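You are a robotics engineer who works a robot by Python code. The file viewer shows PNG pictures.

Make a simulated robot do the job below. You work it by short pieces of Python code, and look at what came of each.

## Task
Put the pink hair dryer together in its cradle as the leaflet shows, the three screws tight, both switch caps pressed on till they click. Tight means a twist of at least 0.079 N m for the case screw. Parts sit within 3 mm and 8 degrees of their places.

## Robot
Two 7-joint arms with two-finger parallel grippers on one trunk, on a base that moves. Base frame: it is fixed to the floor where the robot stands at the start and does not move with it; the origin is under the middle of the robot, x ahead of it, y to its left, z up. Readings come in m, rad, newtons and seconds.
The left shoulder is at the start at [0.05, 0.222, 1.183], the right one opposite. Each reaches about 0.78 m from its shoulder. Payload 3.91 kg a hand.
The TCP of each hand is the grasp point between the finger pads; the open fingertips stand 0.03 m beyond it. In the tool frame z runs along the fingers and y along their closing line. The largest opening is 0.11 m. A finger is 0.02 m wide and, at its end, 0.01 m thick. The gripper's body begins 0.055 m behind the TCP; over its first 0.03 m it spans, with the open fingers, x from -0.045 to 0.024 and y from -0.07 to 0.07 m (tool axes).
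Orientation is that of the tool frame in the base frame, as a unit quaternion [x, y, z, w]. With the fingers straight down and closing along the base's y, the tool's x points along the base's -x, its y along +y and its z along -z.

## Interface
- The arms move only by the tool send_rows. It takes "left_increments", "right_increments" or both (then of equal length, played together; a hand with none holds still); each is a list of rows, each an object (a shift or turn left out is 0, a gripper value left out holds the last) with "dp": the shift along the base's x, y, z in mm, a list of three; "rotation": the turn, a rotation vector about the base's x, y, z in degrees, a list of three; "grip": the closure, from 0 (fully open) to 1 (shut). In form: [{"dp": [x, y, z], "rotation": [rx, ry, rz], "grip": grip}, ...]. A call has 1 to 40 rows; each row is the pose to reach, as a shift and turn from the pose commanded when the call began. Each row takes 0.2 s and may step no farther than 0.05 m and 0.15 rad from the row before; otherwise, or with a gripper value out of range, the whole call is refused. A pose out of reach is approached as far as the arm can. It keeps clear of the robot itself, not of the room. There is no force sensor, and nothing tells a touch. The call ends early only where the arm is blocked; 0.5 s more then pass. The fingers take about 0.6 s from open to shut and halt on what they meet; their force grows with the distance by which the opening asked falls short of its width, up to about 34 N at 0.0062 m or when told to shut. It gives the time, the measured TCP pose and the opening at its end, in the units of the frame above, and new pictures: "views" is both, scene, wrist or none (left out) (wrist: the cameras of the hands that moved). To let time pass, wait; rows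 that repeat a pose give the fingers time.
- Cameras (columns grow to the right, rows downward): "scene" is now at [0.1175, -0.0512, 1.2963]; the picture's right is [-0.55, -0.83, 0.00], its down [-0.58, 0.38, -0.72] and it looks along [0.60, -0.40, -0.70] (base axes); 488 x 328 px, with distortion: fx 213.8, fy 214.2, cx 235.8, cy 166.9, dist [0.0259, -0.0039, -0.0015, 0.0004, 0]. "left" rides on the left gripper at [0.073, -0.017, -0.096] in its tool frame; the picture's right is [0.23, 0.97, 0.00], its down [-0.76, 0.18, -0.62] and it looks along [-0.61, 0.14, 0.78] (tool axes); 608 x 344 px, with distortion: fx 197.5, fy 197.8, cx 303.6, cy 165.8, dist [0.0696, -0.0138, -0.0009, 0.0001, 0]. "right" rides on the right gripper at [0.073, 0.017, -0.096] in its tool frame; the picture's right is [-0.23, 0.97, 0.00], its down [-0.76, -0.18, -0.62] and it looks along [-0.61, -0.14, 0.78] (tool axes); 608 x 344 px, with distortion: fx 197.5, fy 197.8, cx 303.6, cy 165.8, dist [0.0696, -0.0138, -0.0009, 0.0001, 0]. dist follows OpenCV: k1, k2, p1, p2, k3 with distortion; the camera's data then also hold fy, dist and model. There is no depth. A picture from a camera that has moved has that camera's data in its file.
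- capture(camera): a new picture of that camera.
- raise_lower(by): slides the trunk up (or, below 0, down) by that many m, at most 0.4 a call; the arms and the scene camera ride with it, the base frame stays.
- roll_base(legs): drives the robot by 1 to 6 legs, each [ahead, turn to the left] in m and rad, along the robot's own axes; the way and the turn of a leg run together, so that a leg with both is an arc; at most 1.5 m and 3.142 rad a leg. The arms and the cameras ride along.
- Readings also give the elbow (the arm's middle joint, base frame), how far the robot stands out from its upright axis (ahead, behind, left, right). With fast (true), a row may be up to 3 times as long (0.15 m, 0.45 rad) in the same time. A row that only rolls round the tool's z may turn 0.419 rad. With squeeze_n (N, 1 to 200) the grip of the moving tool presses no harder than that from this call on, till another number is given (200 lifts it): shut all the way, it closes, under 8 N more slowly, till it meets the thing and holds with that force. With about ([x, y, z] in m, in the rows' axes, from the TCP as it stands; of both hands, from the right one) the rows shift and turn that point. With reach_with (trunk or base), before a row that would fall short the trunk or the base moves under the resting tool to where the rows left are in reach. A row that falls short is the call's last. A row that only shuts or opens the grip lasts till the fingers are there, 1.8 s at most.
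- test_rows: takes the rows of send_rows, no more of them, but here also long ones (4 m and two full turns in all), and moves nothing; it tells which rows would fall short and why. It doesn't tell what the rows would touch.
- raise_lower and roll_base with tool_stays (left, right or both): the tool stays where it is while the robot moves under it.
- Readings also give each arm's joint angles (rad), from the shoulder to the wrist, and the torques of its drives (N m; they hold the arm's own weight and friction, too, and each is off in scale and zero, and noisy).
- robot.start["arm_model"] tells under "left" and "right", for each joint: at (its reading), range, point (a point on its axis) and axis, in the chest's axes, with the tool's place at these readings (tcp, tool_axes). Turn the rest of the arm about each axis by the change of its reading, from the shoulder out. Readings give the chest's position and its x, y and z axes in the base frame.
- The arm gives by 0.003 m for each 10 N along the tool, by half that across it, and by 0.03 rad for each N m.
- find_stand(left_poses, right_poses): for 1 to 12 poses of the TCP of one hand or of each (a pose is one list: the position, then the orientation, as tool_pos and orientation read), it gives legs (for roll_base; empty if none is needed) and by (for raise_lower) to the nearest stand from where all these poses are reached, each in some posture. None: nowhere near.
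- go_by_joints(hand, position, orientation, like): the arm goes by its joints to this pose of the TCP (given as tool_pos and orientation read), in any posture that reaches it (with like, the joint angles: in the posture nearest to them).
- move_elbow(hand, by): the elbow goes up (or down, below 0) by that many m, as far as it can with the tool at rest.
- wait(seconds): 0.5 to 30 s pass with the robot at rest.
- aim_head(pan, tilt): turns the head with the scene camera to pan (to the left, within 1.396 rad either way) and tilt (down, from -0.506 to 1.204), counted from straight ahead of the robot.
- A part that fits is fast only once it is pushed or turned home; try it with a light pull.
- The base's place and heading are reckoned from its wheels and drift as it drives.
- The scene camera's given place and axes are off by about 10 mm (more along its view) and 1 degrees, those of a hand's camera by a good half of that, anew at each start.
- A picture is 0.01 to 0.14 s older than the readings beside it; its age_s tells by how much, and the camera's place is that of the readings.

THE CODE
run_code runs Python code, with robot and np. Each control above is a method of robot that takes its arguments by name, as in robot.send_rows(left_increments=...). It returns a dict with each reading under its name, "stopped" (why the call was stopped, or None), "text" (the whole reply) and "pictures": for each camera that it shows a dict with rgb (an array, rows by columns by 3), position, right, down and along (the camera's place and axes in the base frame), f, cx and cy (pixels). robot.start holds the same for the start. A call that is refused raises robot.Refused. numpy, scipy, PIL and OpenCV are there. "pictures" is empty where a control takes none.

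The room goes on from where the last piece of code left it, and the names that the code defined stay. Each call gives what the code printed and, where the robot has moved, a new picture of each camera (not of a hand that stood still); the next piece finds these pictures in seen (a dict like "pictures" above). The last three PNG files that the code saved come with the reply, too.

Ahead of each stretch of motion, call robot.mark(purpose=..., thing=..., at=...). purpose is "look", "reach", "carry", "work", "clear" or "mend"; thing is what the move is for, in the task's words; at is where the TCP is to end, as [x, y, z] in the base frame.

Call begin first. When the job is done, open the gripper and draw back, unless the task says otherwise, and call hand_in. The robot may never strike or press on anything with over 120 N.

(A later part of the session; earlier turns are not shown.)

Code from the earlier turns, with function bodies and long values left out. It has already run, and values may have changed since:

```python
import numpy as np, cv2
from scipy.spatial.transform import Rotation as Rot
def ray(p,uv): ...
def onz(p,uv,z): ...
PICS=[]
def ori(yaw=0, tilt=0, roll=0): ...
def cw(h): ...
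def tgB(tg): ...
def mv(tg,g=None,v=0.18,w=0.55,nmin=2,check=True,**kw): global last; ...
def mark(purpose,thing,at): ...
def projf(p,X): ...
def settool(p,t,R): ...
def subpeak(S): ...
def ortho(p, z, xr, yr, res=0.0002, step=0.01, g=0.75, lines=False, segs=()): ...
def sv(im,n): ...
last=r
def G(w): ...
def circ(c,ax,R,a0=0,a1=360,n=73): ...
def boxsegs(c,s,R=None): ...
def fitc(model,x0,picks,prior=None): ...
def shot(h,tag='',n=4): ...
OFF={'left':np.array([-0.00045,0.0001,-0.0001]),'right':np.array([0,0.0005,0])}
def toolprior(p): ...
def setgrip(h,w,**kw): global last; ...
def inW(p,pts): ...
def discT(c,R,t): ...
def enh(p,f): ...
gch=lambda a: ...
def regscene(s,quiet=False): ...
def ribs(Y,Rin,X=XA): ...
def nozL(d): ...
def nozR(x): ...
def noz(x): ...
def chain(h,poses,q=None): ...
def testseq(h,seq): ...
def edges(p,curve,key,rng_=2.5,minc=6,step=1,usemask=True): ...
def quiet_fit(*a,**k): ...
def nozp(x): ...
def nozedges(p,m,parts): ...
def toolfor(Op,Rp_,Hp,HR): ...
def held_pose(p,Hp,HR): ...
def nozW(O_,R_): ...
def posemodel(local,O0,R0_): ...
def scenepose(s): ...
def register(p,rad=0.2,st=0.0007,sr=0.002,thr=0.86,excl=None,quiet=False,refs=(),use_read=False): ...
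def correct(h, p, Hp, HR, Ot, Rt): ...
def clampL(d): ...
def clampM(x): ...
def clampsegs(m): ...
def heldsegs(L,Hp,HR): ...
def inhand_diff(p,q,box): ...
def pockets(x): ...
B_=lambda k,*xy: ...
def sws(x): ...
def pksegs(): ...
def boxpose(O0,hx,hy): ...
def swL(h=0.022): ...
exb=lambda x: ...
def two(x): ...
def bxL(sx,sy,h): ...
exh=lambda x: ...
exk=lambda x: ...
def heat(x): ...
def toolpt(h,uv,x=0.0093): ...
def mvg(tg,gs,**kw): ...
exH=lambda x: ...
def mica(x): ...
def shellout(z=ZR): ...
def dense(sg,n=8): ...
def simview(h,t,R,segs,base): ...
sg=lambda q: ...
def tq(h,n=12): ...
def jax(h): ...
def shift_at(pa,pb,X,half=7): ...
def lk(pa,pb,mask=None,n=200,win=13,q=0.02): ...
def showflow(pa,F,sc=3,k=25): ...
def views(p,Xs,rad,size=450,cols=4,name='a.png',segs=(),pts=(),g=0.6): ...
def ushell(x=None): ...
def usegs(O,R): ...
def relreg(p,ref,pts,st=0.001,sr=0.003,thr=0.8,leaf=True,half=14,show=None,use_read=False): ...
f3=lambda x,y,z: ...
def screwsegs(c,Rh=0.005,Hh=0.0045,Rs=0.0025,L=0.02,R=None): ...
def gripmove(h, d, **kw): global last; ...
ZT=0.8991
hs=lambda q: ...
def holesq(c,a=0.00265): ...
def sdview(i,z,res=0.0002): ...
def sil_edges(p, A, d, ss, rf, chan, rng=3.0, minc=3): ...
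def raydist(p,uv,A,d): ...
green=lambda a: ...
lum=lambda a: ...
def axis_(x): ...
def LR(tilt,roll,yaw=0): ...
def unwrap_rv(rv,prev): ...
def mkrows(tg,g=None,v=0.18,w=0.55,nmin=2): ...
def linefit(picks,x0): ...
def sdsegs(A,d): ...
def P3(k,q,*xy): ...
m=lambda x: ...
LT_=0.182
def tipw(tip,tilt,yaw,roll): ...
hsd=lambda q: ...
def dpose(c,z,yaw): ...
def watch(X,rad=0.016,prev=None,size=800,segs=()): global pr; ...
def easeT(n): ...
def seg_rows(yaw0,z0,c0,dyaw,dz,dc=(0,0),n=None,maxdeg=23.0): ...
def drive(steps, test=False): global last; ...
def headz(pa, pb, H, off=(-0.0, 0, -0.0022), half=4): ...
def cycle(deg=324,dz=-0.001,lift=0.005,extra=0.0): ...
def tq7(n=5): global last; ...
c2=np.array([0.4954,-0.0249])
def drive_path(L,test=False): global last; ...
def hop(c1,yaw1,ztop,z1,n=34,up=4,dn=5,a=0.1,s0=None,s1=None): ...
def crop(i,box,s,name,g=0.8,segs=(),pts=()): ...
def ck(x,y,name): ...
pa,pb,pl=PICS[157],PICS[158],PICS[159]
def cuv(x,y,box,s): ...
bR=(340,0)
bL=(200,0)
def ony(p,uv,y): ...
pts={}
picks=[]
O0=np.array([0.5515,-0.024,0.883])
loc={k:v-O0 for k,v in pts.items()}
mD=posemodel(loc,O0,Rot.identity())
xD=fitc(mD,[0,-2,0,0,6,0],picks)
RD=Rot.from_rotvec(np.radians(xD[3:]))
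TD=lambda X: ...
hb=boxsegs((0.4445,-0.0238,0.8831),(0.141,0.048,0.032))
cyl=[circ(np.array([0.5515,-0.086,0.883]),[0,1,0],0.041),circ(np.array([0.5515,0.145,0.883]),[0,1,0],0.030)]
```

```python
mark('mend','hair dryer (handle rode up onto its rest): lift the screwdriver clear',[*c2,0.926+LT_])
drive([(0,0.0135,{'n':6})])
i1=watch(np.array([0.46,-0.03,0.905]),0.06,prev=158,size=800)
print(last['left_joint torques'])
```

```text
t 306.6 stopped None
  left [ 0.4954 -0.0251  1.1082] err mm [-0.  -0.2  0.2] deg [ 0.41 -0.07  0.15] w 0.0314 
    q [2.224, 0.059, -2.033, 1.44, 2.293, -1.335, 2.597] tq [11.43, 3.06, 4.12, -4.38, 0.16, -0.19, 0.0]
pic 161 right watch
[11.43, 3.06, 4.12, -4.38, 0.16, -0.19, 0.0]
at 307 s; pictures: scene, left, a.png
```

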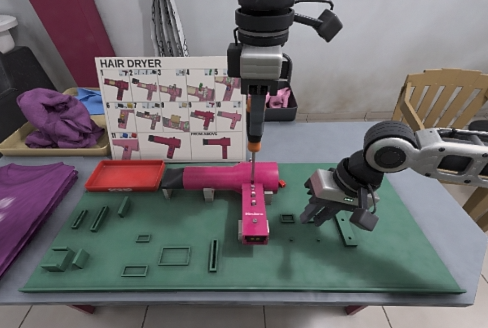

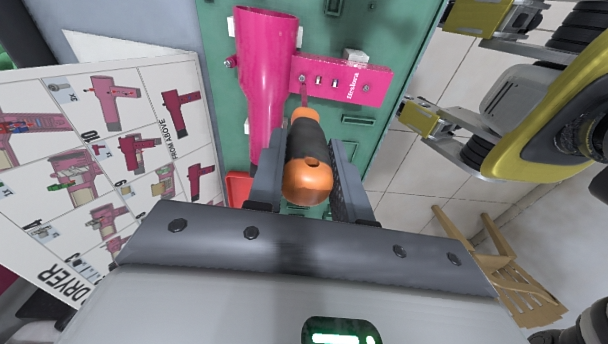

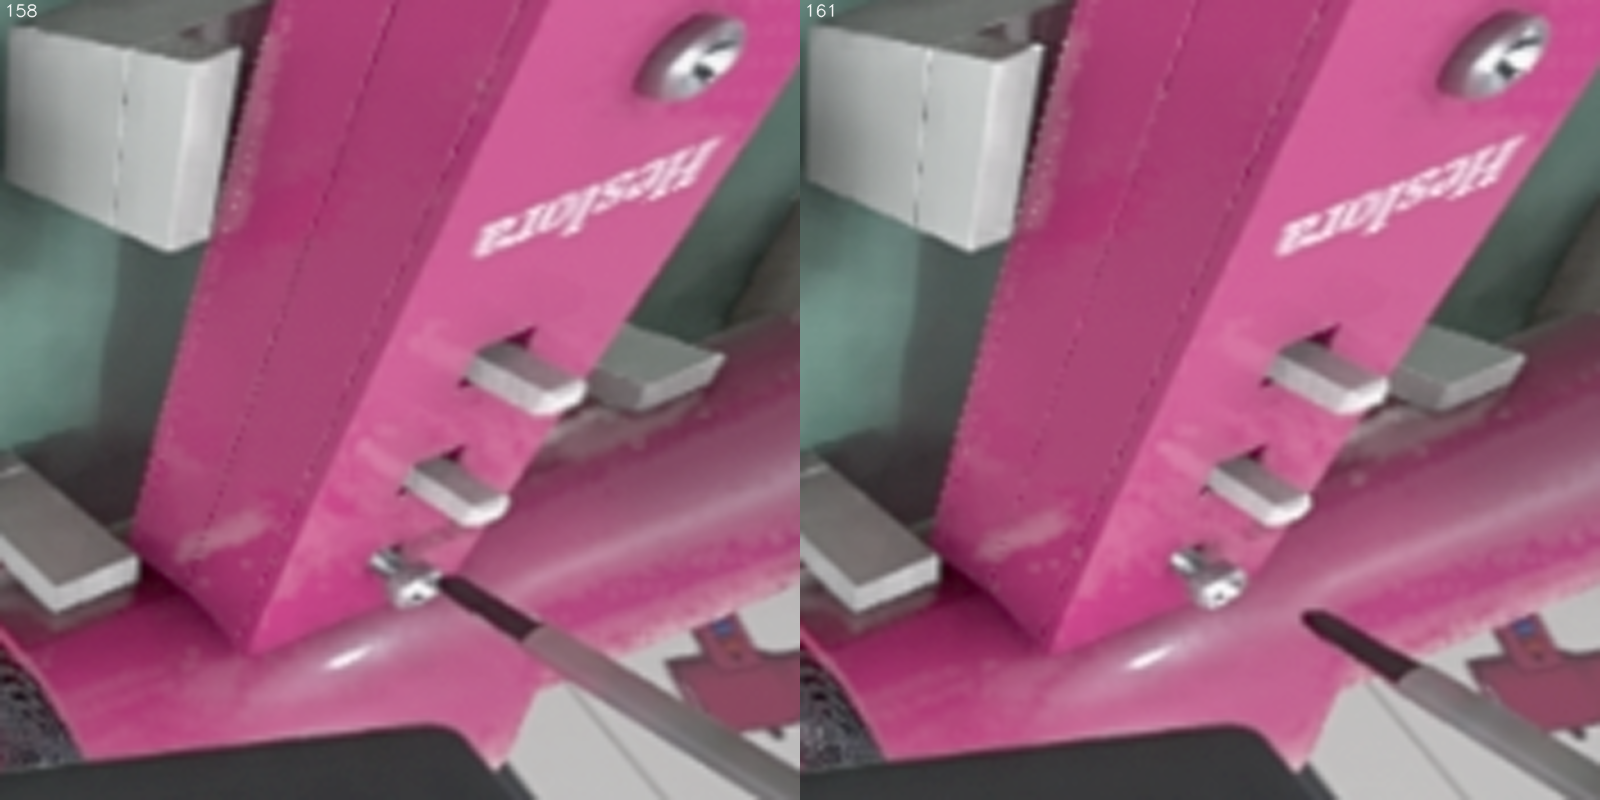

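```python
print(OFF)
def arc(t,R,deg,piv=np.array([0.5515,0,0.883])):
    Q=Rot.from_euler('y',deg,degrees=True); return piv+Q.apply(np.array(t)-piv),Q*R
for tl in (15,20,25):
    Rr=ori(0,tl); tr=np.array([0.386,-0.0238,0.875])-Rr.apply([0,0,0.0286])
    tg_,Rg_=arc(tr,Rr,6.3); tg_=tg_+[0,-0.001,0.0006]
    pre=tg_-Rg_.apply([0,0,0.05])
    seq=[((0.41,-0.125,0.95),ori(0,tl/2-3,9)),(pre,Rg_),(tg_,Rg_),(tr,Rr)]
    rows=mkrows(tgB({'right':seq})); print(tl,np.round(tr,4),np.round(tg_,4),robot.test_rows(**rows)['text'])
print(robot.start['arm_model']['right'] if False else [ (j.get('range')) for j in robot.start['arm_model']['right']['joints']] if isinstance(robot.start['arm_model']['right'],dict) and 'joints' in robot.start['arm_model']['right'] else robot.start['arm_model']['right'])
print([(p['id'],p['cam'],p.get('tag'),np.round(p['position'],3).tolist()) for p in PICS[100:132]])
```

```text
{'left': array([-0.0004,  0.0001, -0.0001]), 'right': array([0.    , 0.0005, 0.    ])}
15 [ 0.3786 -0.0238  0.9026] [ 0.3818 -0.0248  0.9221] every row is in reach
20 [ 0.3762 -0.0238  0.9019] [ 0.3793 -0.0248  0.9216] every row is in reach
25 [ 0.3739 -0.0238  0.9009] [ 0.377  -0.0248  0.9209] every row is in reach
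{'at': [2.22931, 0.41975, 1.11195, 1.82038, 0.96098, 1.55544, 0.76515], 'range': [[-1.15192, 2.96706], [-0.40143, 2.56563], [-2.56563, 2.56563], [0.03491, 2.51327], [-2.86234, 2.86234], [-2.00713, 2.00713], [-3.00197, 3.00197]], 'point': [[0.05, -0.1578, 0.0], [0.05, -0.2222, 0.0], [0.1145, -0.2586, 0.0499], [0.2537, -0.3599, 0.1688], [0.1985, -0.4357, 0.1789], [0.0573, -0.5713, 0.1759], [0.0573, -0.5713, 0.1209]], 'axis': [[0.0, -1.0, 0.0], [0.6119, 0.0, -0.7909], [0.7223, -0.4076, 0.5588], [0.4058, -0.4045, -0.8196], [-0.7211, -0.6926, -0.0152], [0.6927, -0.7212, 0.0002], [0.0, -0.0002, -1.0]], 'slides': [False, False, False, False, False, False, False], 'tcp': [0.0573, -0.5714, -0.0141], 'tool_axes': [[-1.0, -0.0001, 0.0], [-0.0001, 1.0, -0.0002], [0.0, -0.0002, -1.0]]}
[(100, 'right', 'mica down', [0.471, 0.089, 1.025]), (101, 'left', 'watch mica', [0.344, 0.223, 1.06]), (102, 'right', 'mica down 2', [0.472, 0.089, 1.026]), (103, 'left', 'watch mica', [0.344, 0.223, 1.06]), (104, 'right', 'mica let go', [0.472, 0.089, 1.024]), (105, 'left', 'watch mica', [0.344, 0.223, 1.06]), (106, 'scene', 'after mica', [0.201, 0.001, 1.292]), (107, 'right', 'over handle', [0.418, -0.005, 1.06]), (108, 'left', 'watch mica', [0.344, 0.223, 1.06]), (109, 'right', 'at upper shell', [0.455, -0.314, 0.96]), (110, 'right', 'upper shell gripped', [0.455, -0.314, 0.96]), (111, 'right', 'upper shell hover', [0.417, -0.005, 1.053]), (112, 'left', 'watch shell', [0.344, 0.223, 1.06]), (113, 'right', 'upper shell entering', [0.416, -0.006, 1.019]), (114, 'left', 'watch shell', [0.344, 0.223, 1.06]), (115, 'right', 'upper shell down', [0.418, -0.006, 1.01]), (116, 'left', 'watch shell', [0.344, 0.223, 1.06]), (117, 'right', 'upper shell pressed', [0.417, -0.006, 1.01]), (118, 'left', 'watch shell',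 [0.344, 0.223, 1.06]), (119, 'right', 'at screw 2', [0.372, -0.216, 0.974]), (120, 'left', 'shell released', [0.344, 0.223, 1.06]), (121, 'right', 'screw 2 gripped', [0.372, -0.215, 0.974]), (122, 'right', 'screw 2 hover', [0.416, -0.005, 1.046]), (123, 'right', 'screw 2 entering', [0.416, -0.005, 1.038]), (124, 'right', 'screw 2 in', [0.416, -0.005, 1.032]), (125, 'right', 'screw 2 deep', [0.416, -0.005, 1.025]), (126, 'right', 'screw 2 let go', [0.416, -0.005, 1.025]), (127, 'right', 'at screw 1', [0.327, -0.215, 0.974]), (128, 'right', 'screw 1 gripped', [0.327, -0.215, 0.974]), (129, 'right', 'screw 1 hover', [0.324, -0.005, 1.044]), (130, 'right', 'screw 1 entering', [0.325, -0.004, 1.035]), (131, 'right', 'screw 1 let go', [0.324, -0.004, 1.025])]
at 307 s; pictures: scene
```

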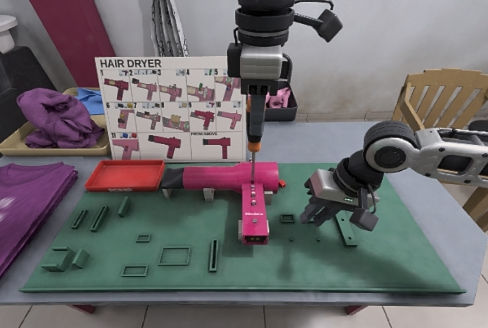

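```python
ims=[ortho(PICS[i],0.8803,(0.365,0.445),(-0.068,0.02),res=0.00012) for i in (129,131,107,144)]
sv(np.vstack([np.hstack(ims[:2]),np.hstack(ims[2:])]),'a.png'); print(ims[0].shape)
```

```text
(666, 733, 3)
at 307 s; pictures: a.png
```

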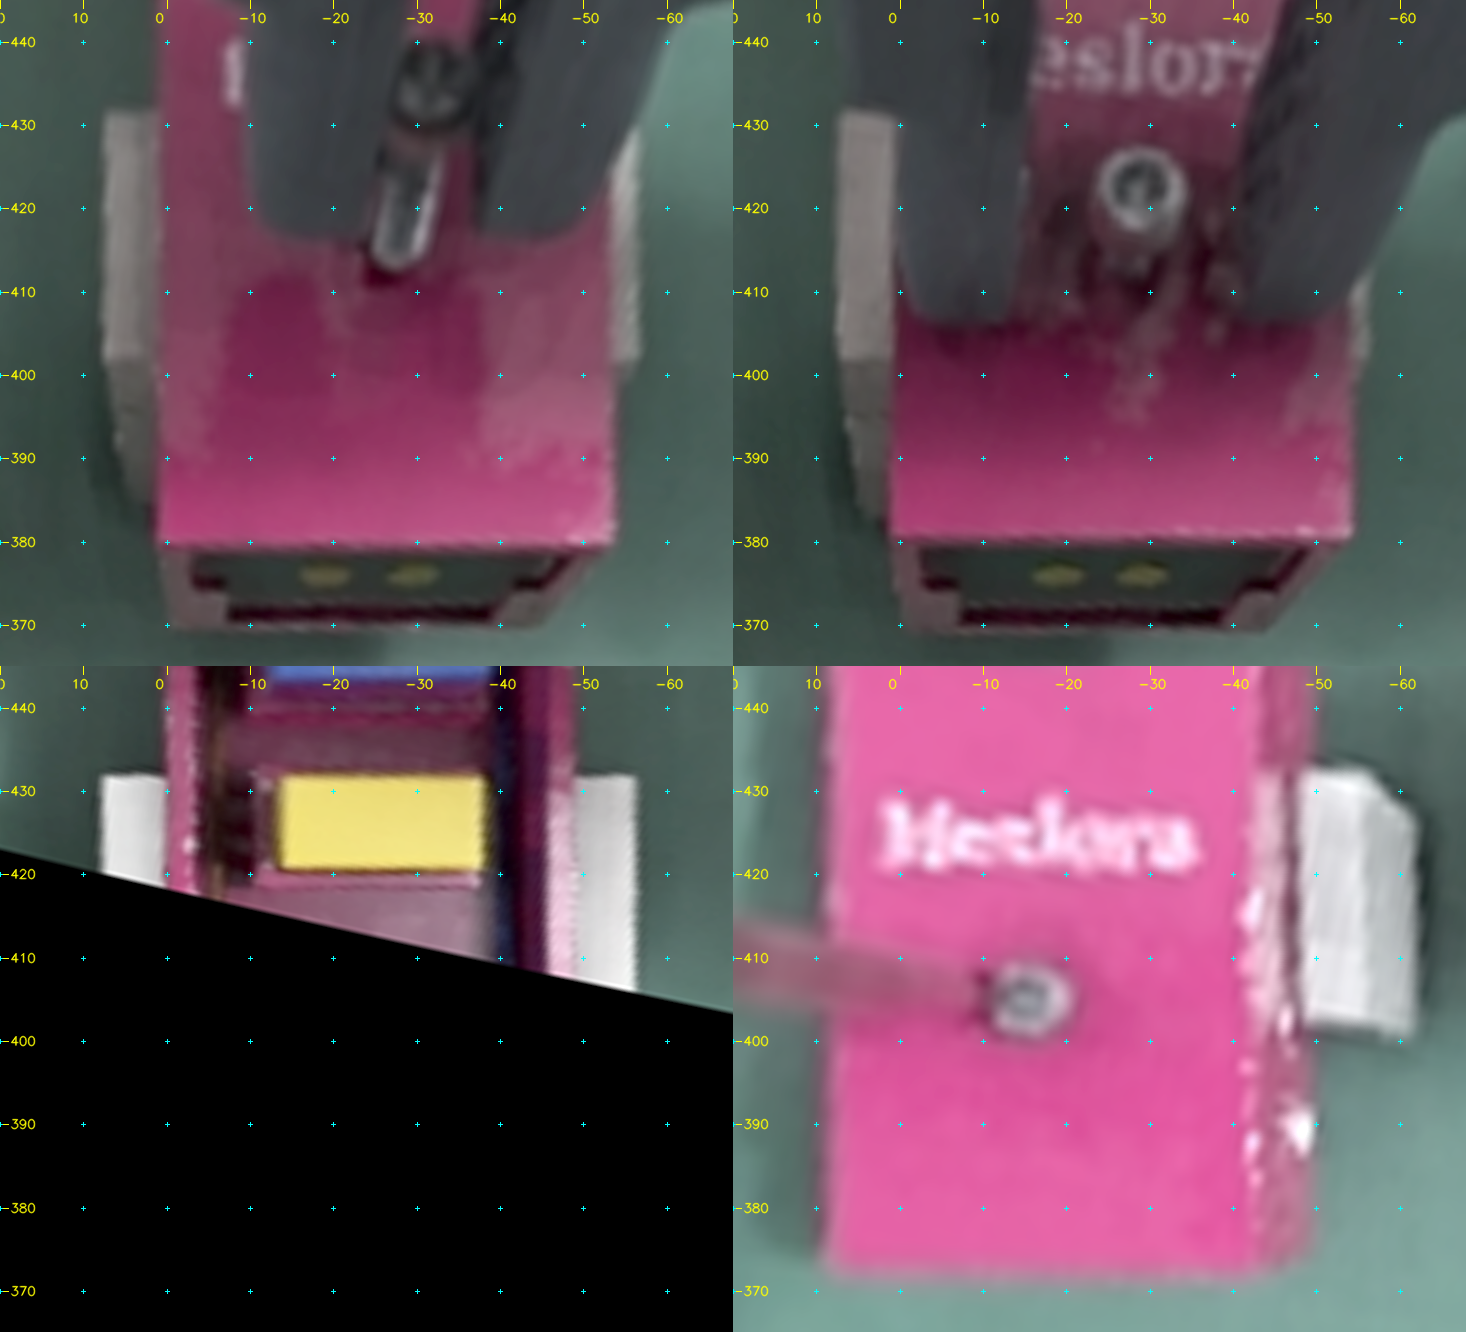

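```python
Rr=ori(0,20); tr=np.array([0.386,-0.0246,0.875])-Rr.apply([0,0,0.0286])
tg_,Rg_=arc(tr,Rr,6.3); tg_=tg_+[0,-0.001,0.0004]
pre=tg_-Rg_.apply([0,0,0.05])
mark('mend','hair dryer handle: take its end to set it back in the cradle',tg_)
mv({'right':[((0.41,-0.125,0.958),ori(0,7,9)),((0.375,-0.055,0.975),ori(0,12,2)),(pre,Rg_),(tg_,Rg_,0.07)]},g={'right':G(0.066)},v=0.15)
p1=shot('right','round handle end'); p2=shot('left','round handle end')
register(p1,rad=0.3); register(p2,rad=0.3)
crop(p1['id'],(120,0,480,260),4,'a.png'); crop(p2['id'],(260,0,440,130),8,'b.png')
```

```text
t 309.4 stopped None
  right [ 0.3793 -0.0242  0.9215] err mm [-0.1  1.4  0.1] deg [-0.09  0.31 -0.07] w 0.0664 
    q [1.391, 0.351, -1.705, 2.199, 1.096, -1.581, 1.873] tq [10.52, -0.44, 5.06, 1.29, -0.31, -0.14, 0.07]
pic 162 right round handle end
pic 163 left round handle end
reg 162 n 4 0 med 0.65 0.00 T-cmd mm [-1.67 -0.02 -0.42] deg [-0.08  0.17 -0.04]
reg 163 n 16 109 med 0.80 0.14 T-cmd mm [-0.15 -0.22  0.4 ] deg [0.34 0.07 0.16]
at 309 s; pictures: scene, right, a.png, b.png
```

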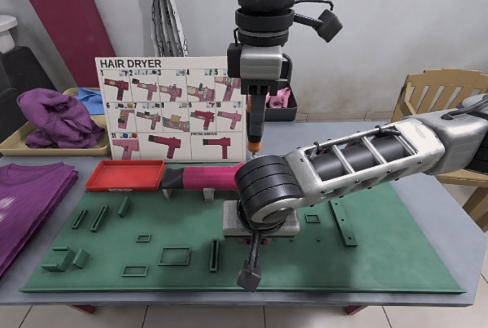

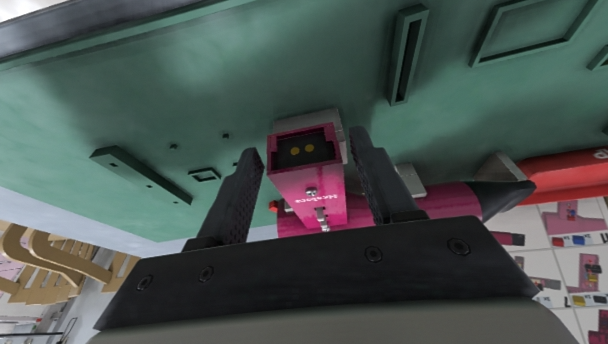

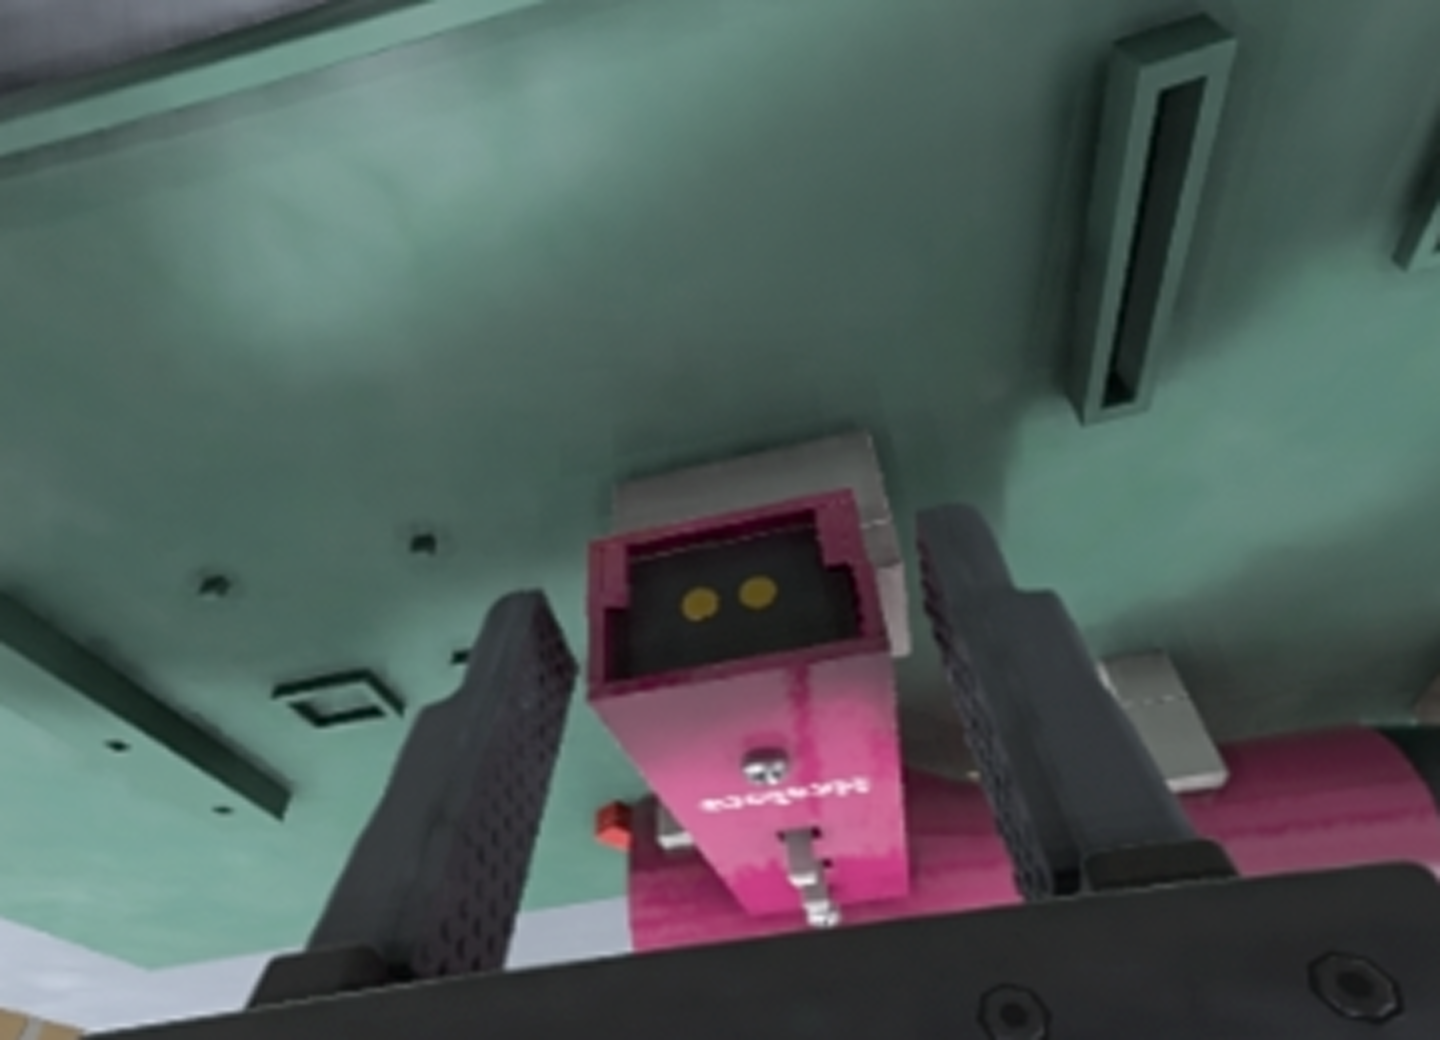

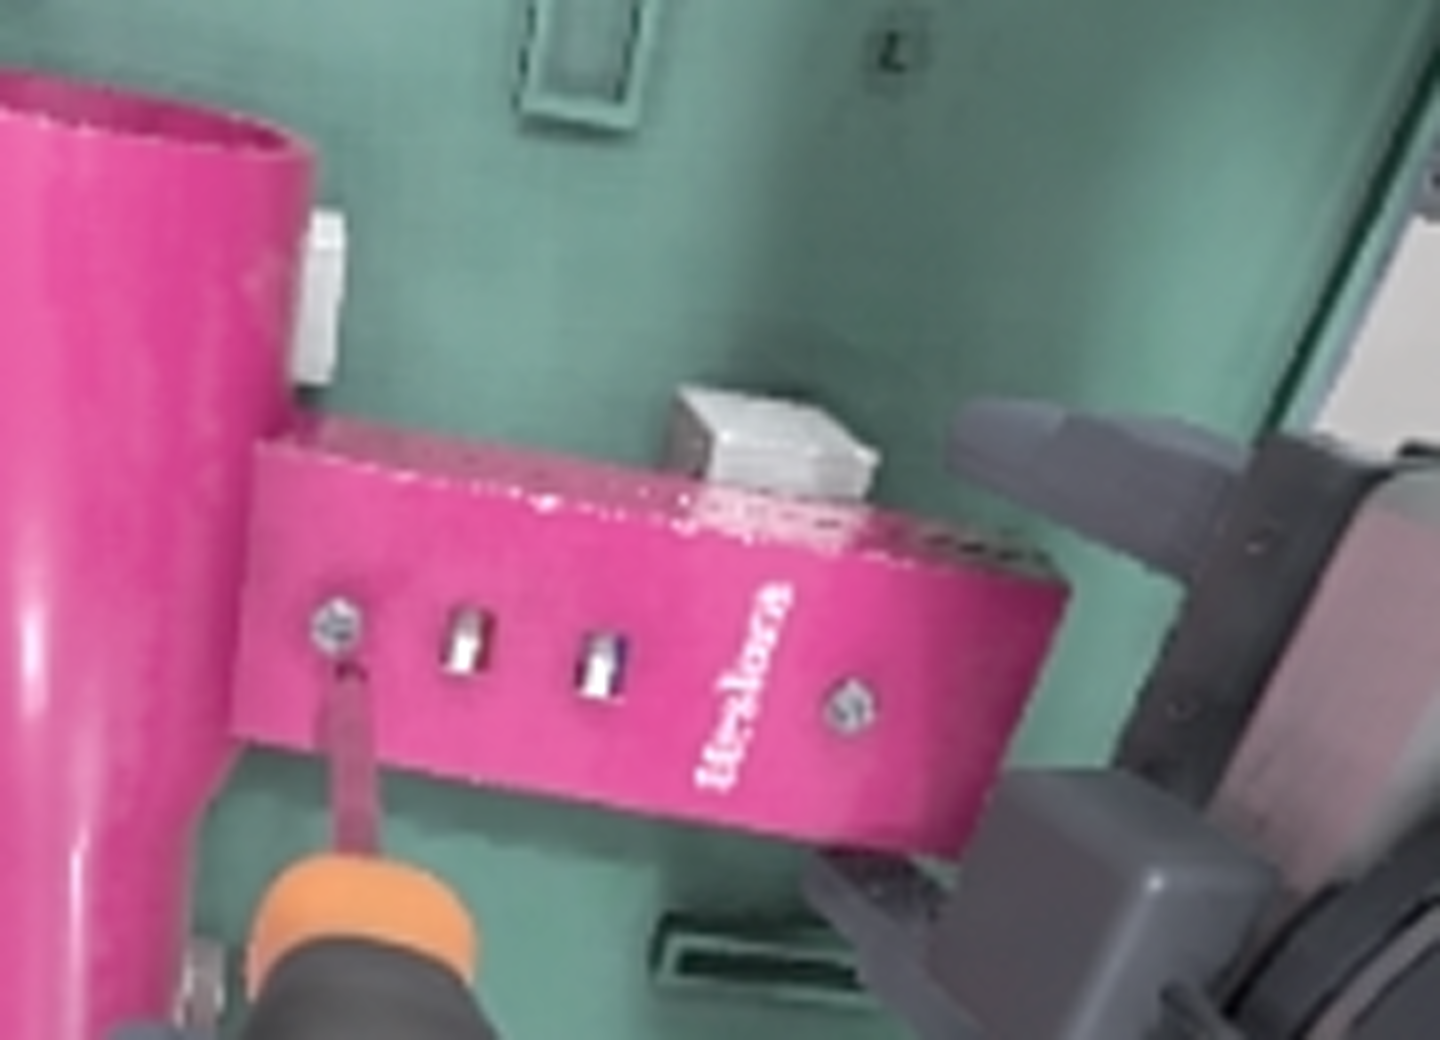

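```python
settool(p1,*toolprior(p1))
rest=boxsegs((0.4168,-0.0244,0.8567),(0.030,0.0642,0.0474))
hb=boxsegs((0.444,-0.0240,0.8831),(0.142,0.048,0.032))
crop(p1['id'],(255,95,365,205),12,'a.png',segs=rest+[TD(s) for s in hb],g=0.6)
crop(p1['id'],(255,95,365,205),12,'b.png',g=0.6)
```

```text
at 309 s; pictures: a.png, b.png
```

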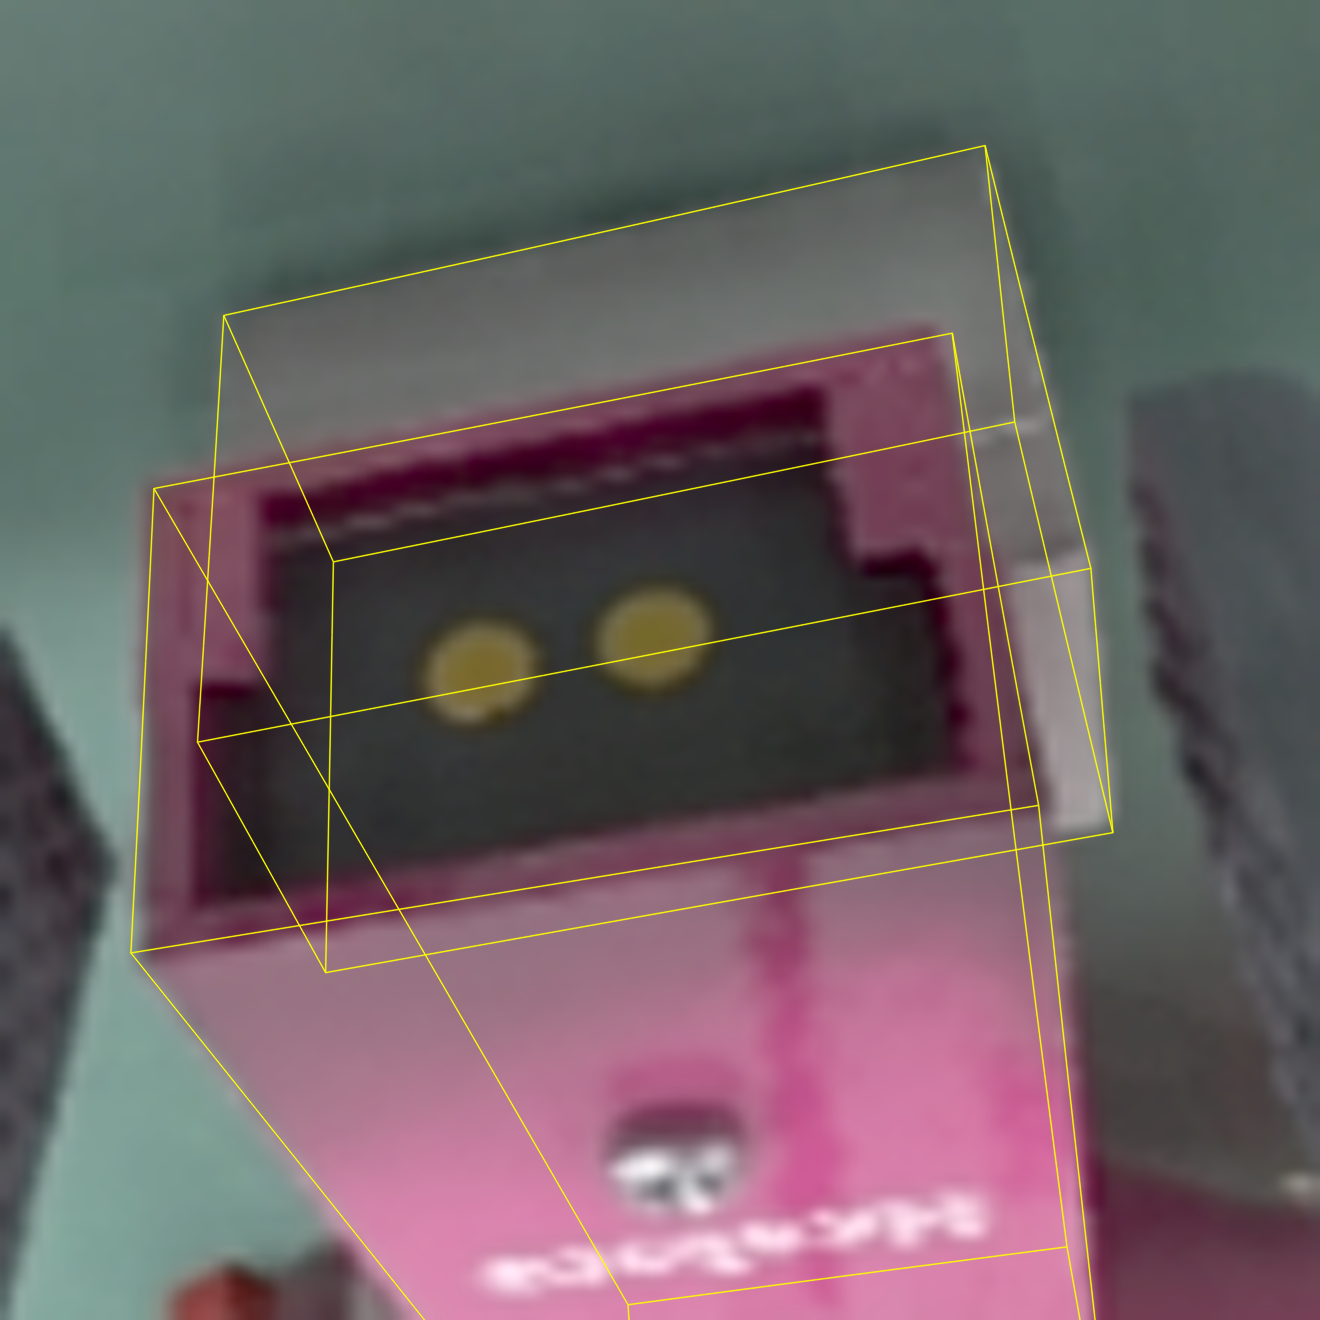

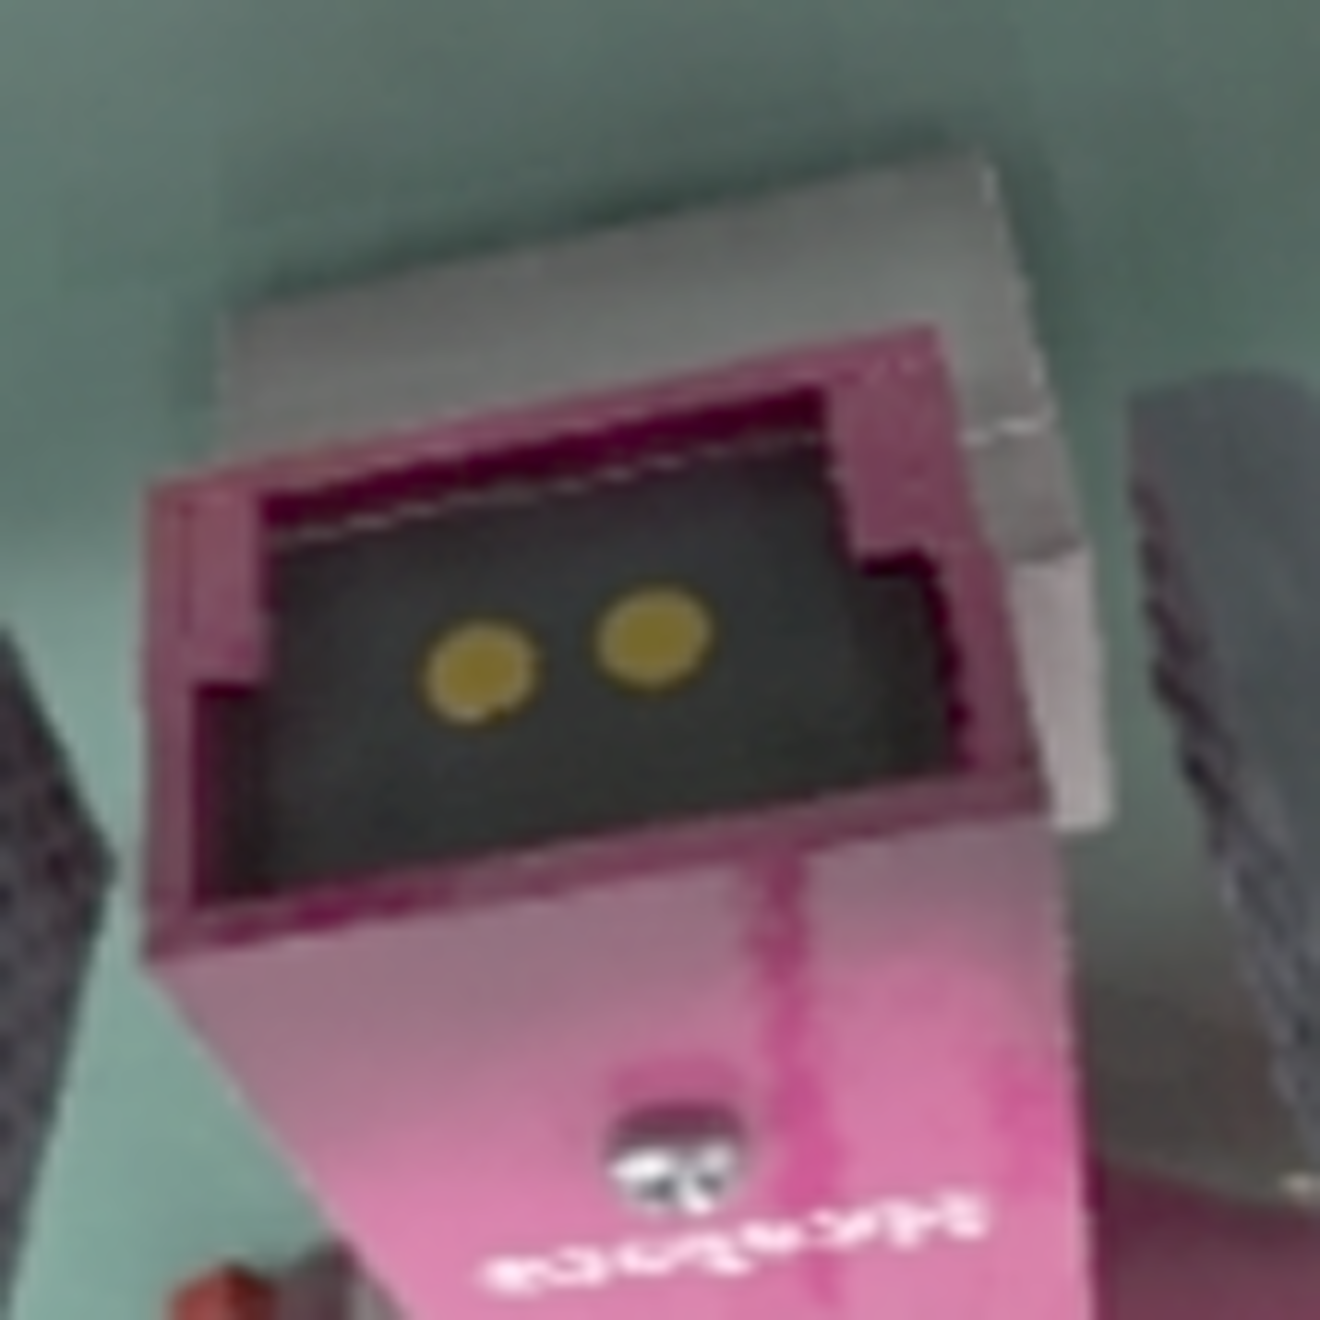

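```python
b=(255,95); 
loc2={'bn':[0.373,-0.048,0.8671],'bp':[0.373,0,0.8671],'tp':[0.373,0,0.8991],'tn':[0.373,-0.048,0.8991],'jn':[0.5138,-0.048,0.8991],'jp':[0.5138,0,0.8991]}
loc2={k:np.array(v)-O0 for k,v in loc2.items()}
pk2=[(k,(p1,cuv(*xy,b,12))) for k,xy in {'bn':(145,483),'bp':(938,325),'tp':(1050,808),'tn':(143,965)}.items()]
pk2+=[('jn',(p1,cuv(750,914,(120,0),4))),('jp',(p1,cuv(908,893,(120,0),4)))]
pk2+=[('tn',(p2,cuv(1070,590,(260,0),8))),('jn',(p2,cuv(262,447,(260,0),8))),('jp',(p2,cuv(235,735,(260,0),8)))]
m2=posemodel(loc2,O0,Rot.identity()); x2=fitc(m2,[0,0,0,0,6.3,0],pk2,prior=[1,5,1,2,2,2])
for k,v in m2(x2).items(): print(k,np.round(v*1e3,1))
print(p1['T'][0],p1['tool'][0],cw('right')[0])
```

```text
fit [-1.36 -2.09  0.75 -0.27  6.67 -0.71] sd [0.32 0.32 0.32 0.31 0.13 0.11] 
 res px [-0.1  0.7  1.1  0.1  0.3 -0.6 -0.7 -0.1  0.3 -0.1  0.3 -0.1  1.4 -0.4 -0.7 -0.6 -0.4 -0.2]
bn [370.7 -47.9 888.8]
bp [371.3   0.1 888.6]
tp [375.    0.2 920.3]
tn [374.4 -47.8 920.6]
jn [514.3 -49.5 904.3]
jp [514.9  -1.6 904. ]
[ 0.3793 -0.0248  0.9214] [ 0.3793 -0.0242  0.9215] [ 0.3793 -0.0256  0.9214]
at 309 s; pictures: none, as the robot has not moved
```

```python
gripmove('right',np.array([0,0.0009,0.0002]),squeeze_n=30)
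p1=shot('right','handle gripped'); p2=shot('left','handle gripped'); register(p2,rad=0.3)
crop(p1['id'],(255,95,365,235),9,'a.png',segs=rest+hb[:0]+[[m2(x2)[k] for k in('bn','bp','tp','tn','bn')],[m2(x2)[k] for k in('tn','jn','jp','tp')]],g=0.6)
crop(p2['id'],(260,0,440,130),8,'b.png',segs=[[m2(x2)[k] for k in('tn','jn','jp','tp')]])
```

```text
t 311.4 stopped None
  right [ 0.3802 -0.0239  0.9212] err mm [ 0.9  0.8 -0.4] deg [-0.2   0.3  -0.08] w 0.0478 
    q [1.391, 0.347, -1.705, 2.196, 1.096, -1.585, 1.876] tq [11.13, -0.57, 5.58, 0.75, -0.35, 0.07, 0.02]
pic 164 right handle gripped
pic 165 left handle gripped
reg 165 n 18 110 med 0.75 0.15 T-cmd mm [-0.16 -0.3   0.44] deg [0.35 0.08 0.16]
at 311 s; pictures: scene, right, a.png, b.png
```

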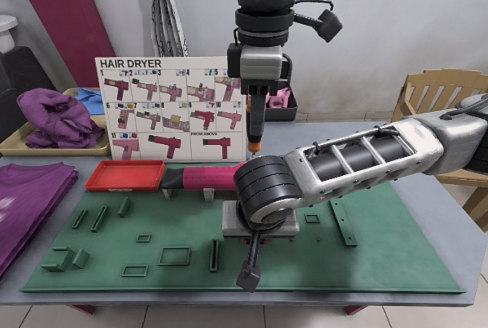

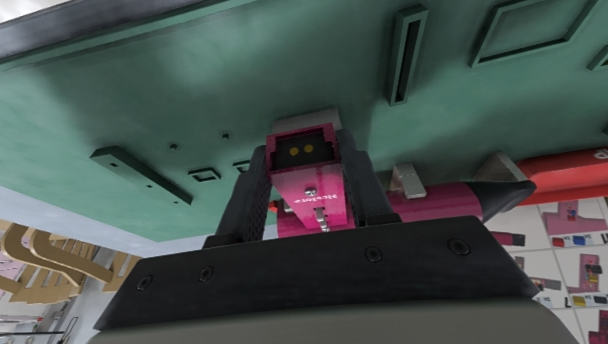

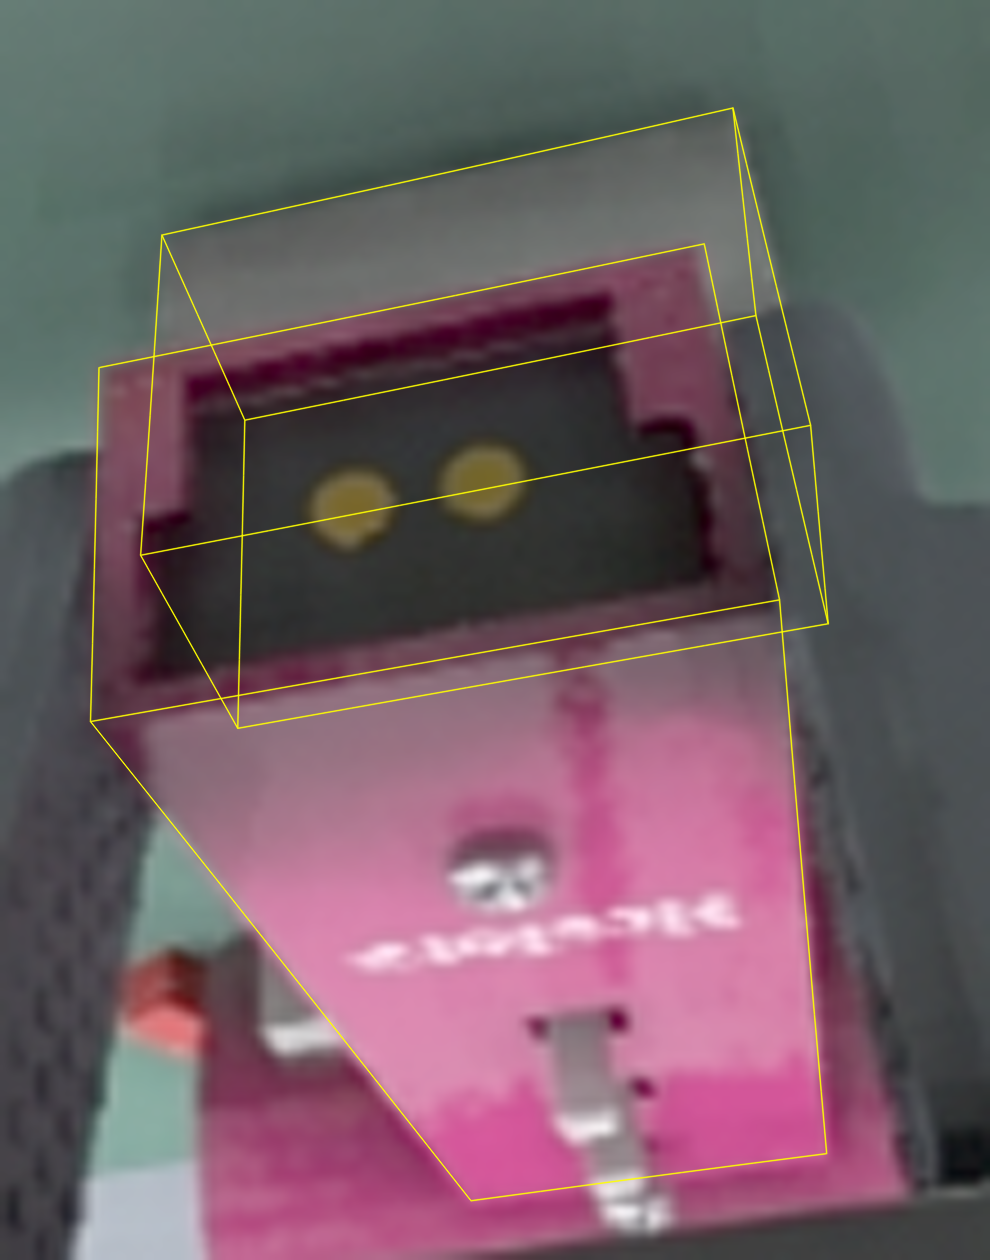

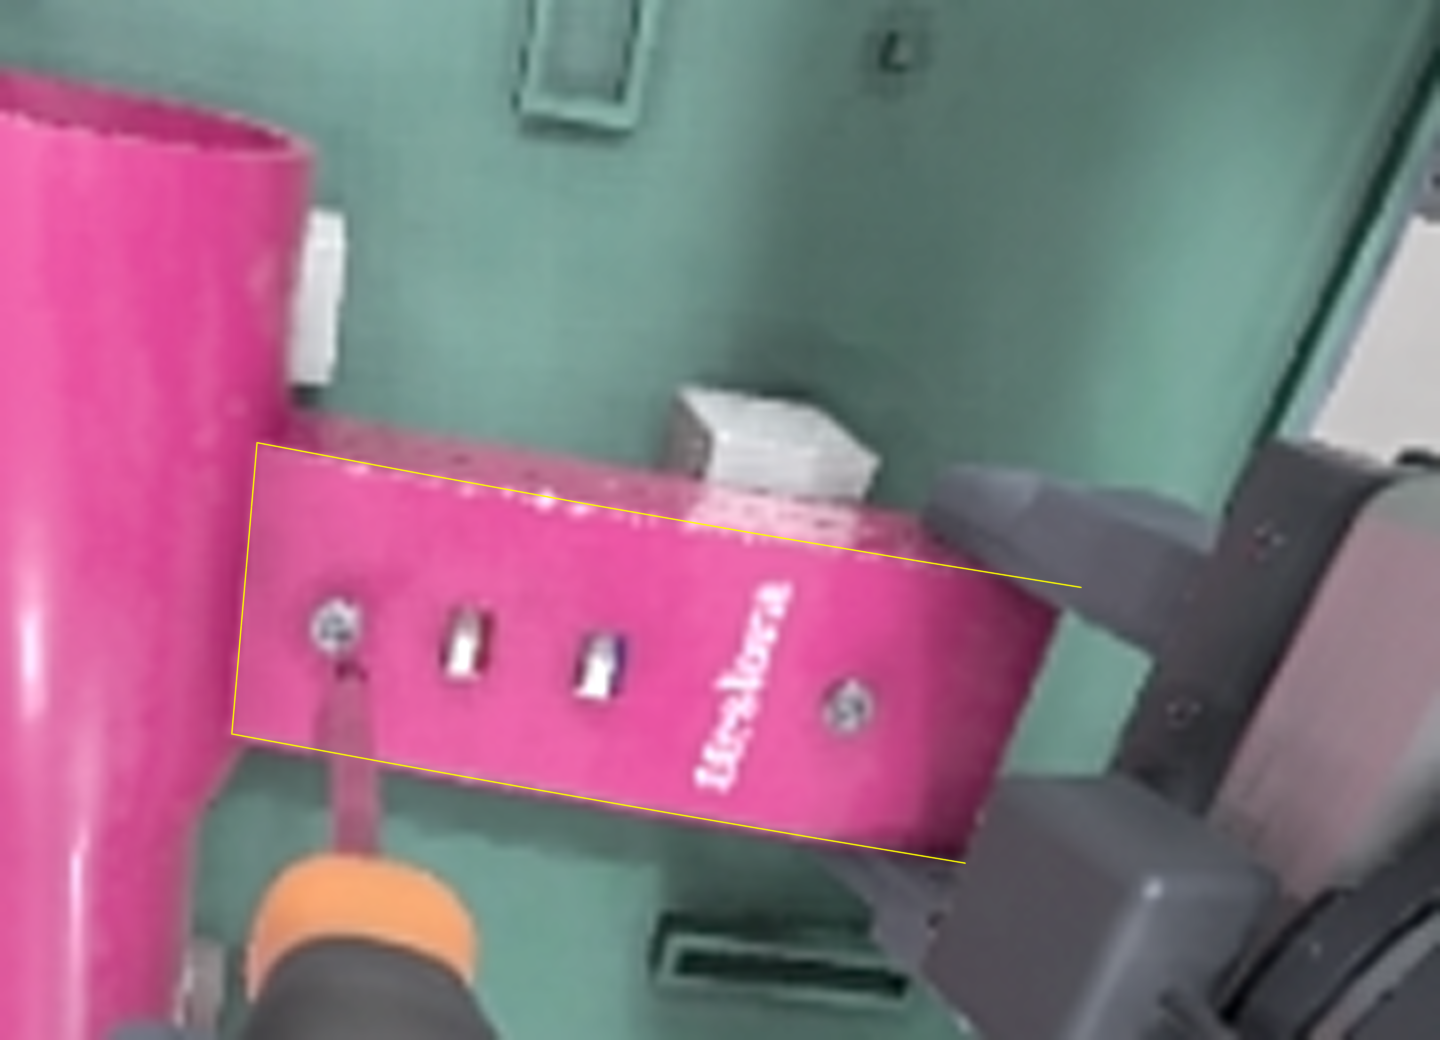

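```python
t0,R0g=cw('right')
Z=lambda d:Rot.from_euler('z',d,degrees=True)
def hpose(deg,dy,yaw,dz=0):
    t,R=arc(t0,R0g,-deg); return t+[0,dy,dz],Z(yaw)*R
mark('mend','hair dryer: set the handle back down in its rest',hpose(6.3,0,0)[0])
mv({'right':[hpose(0,0.0006,1.5,0.0003),hpose(0.7,0.0006,1.5)]},v=0.004,w=0.03,nmin=6)
p3=shot('right','handle entering'); p4=shot('left','handle entering'); settool(p4,*p2['T'])
def shiftpx(pa,pb,X,half=7):
    u=projf(pa,np.array(X))[0]; x,y=np.round(u).astype(int); f=lambda a:cv2.resize(a[...,1].astype(np.float32),None,fx=4,fy=4,interpolation=cv2.INTER_CUBIC)
    A=f(pa['rgb'][y-half:y+half+1,x-half:x+half+1]); s=12; B=f(pb['rgb'][y-half-s:y+half+1+s,x-half-s:x+half+1+s])
    k,mx=subpeak(cv2.matchTemplate(B,A,cv2.TM_CCOEFF_NORMED)); return np.round((np.array(k)-4*s)/4,2),round(mx,2)
T2=lambda X:O0+x2[:3]/1e3+Rot.from_rotvec(np.radians(x2[3:])).apply(np.array(X)-O0)
FE={'h1':pts['h1'],'txt':np.array([0.423,-0.022,ZT]),'stems':np.array([0.46,-0.024,0.905]),'h2':pts['h2'],'lug':pts['lug'],'rear':np.array([0.53,-0.086,0.918])}
for k,X in FE.items():
    Xa=T2(X); e=lambda d:np.round(projf(p2,Xa+d)[0]-projf(p2,Xa)[0],2)
    print(k,shiftpx(p2,p4,Xa),'per mm Y',e([0,.001,0]),'per mm Z',e([0,0,.001]))
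crop(p3['id'],(255,95,365,235),7,'a.png',segs=rest,g=0.6)
crop(p4['id'],(260,0,440,130),8,'b.png',segs=[[m2(x2)[k] for k in('tn','jn','jp','tp')]])
```

```text
t 313.5 stopped None
  right [ 0.378  -0.0244  0.9199] err mm [-0.9 -0.3  0.4] deg [-0.18  0.67 -0.65] w 0.0478 
    q [1.391, 0.346, -1.712, 2.197, 1.084, -1.581, 1.864] tq [10.8, -2.28, 5.56, 2.16, -0.26, 0.39, -0.27]
pic 166 right handle entering
pic 167 left handle entering
h1 (array([-0.73,  0.21], dtype=float32), 0.94) per mm Y [-0.24  0.73] per mm Z [0.18 0.24]
txt (array([-0.48,  0.59], dtype=float32), 0.94) per mm Y [-0.2   0.72] per mm Z [0.14 0.23]
stems (array([-0.36,  0.96], dtype=float32), 0.97) per mm Y [-0.15  0.75] per mm Z [0.07 0.23]
h2 (array([-0.57,  1.6 ], dtype=float32), 0.87) per mm Y [-0.09  0.76] per mm Z [0.   0.22]
lug (array([0.  , 3.28], dtype=float32), 0.96) per mm Y [0.1  0.81] per mm Z [-0.2   0.18]
Traceback (most recent call last):
  File "code193", line 16, in <module>
    print(k,shiftpx(p2,p4,Xa),'per mm Y',e([0,.001,0]),'per mm Z',e([0,0,.001]))
            ~~~~~~~^^^^^^^^^^
  File "code193", line 10, in shiftpx
    A=f(pa['rgb'][y-half:y+half+1,x-half:x+half+1]); s=12; B=f(pb['rgb'][y-half-s:y+half+1+s,x-half-s:x+half+1+s])
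                                                             ~^^^^^^^^^^^^^^^^^^^^^^^^^^^^^^^^^^^^^^^^^^^^^^^^^^^^
  File "code193", line 9, in <lambda>
    u=projf(pa,np.array(X))[0]; x,y=np.round(u).astype(int); f=lambda a:cv2.resize(a[...,1].astype(np.float32),None,fx=4,fy=4,interpolation=cv2.INTER_CUBIC)
                                                                        ~~~~~~~~~~^^^^^^^^^^^^^^^^^^^^^^^^^^^^^^^^^^^^^^^^^^^^^^^^^^^^^^^^^^^^^^^^^^^^^^^^^^
cv2.error: OpenCV(4.12.0) /io/opencv/modules/imgproc/src/resize.cpp:4208: error: (-215:Assertion failed) !ssize.empty() in function 'resize'
at 314 s; pictures: scene
```

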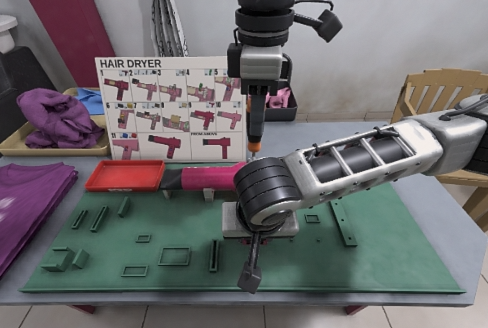

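```python
FE.pop('rear')
def dfit(pa,pb,Tprev,FE,extra=(),prior=(0.7,5,0.4,0.3,3,3),x0=None):
    pk_=[];lc={}
    for k,X in FE.items():
        Xa=Tprev(X); d,mx=shiftpx(pa,pb,Xa); lc[k]=np.array(X)-O0; pk_.append((k,(pb,tuple(projf(pa,Xa)[0]+d))))
    lc.update(loc2); m=posemodel(lc,O0,Rot.identity()); return fitc(m,x0,pk_+list(extra),prior=prior)
crop(p3['id'],(255,95,365,235),9,'a.png',segs=rest,g=0.6)
crop(p4['id'],(210,0,440,150),6,'b.png',segs=[[m2(x2)[k] for k in('tn','jn','jp','tp')]])
x3=dfit(p2,p4,T2,FE,x0=x2)
T3=lambda X:O0+x3[:3]/1e3+Rot.from_rotvec(np.radians(x3[3:])).apply(np.array(X)-O0)
for X in (0.373,0.402,0.431,0.5515): print(X,np.round(T2([X,-0.024,0.8671])*1e3,1),np.round(T3([X,-0.024,0.8671])*1e3,1))
```

```text
fit [-0.81  1.09  0.72 -0.27  6.23  0.24] sd [0.21 0.29 0.36 0.3  0.71 0.24] 
 res px [ 0.2  0.  -0.1 -0.1 -0.1  0.1  0.2  0.   0.  -0. ]
0.373 [371.  -23.9 888.7] [371.5 -23.7 887.3]
0.402 [399.8 -24.3 885.3] [400.4 -23.6 884.1]
0.431 [428.6 -24.6 882. ] [429.2 -23.5 881. ]
0.5515 [548.3 -26.2 868. ] [549.  -23.  867.9]
at 314 s; pictures: a.png, b.png
```

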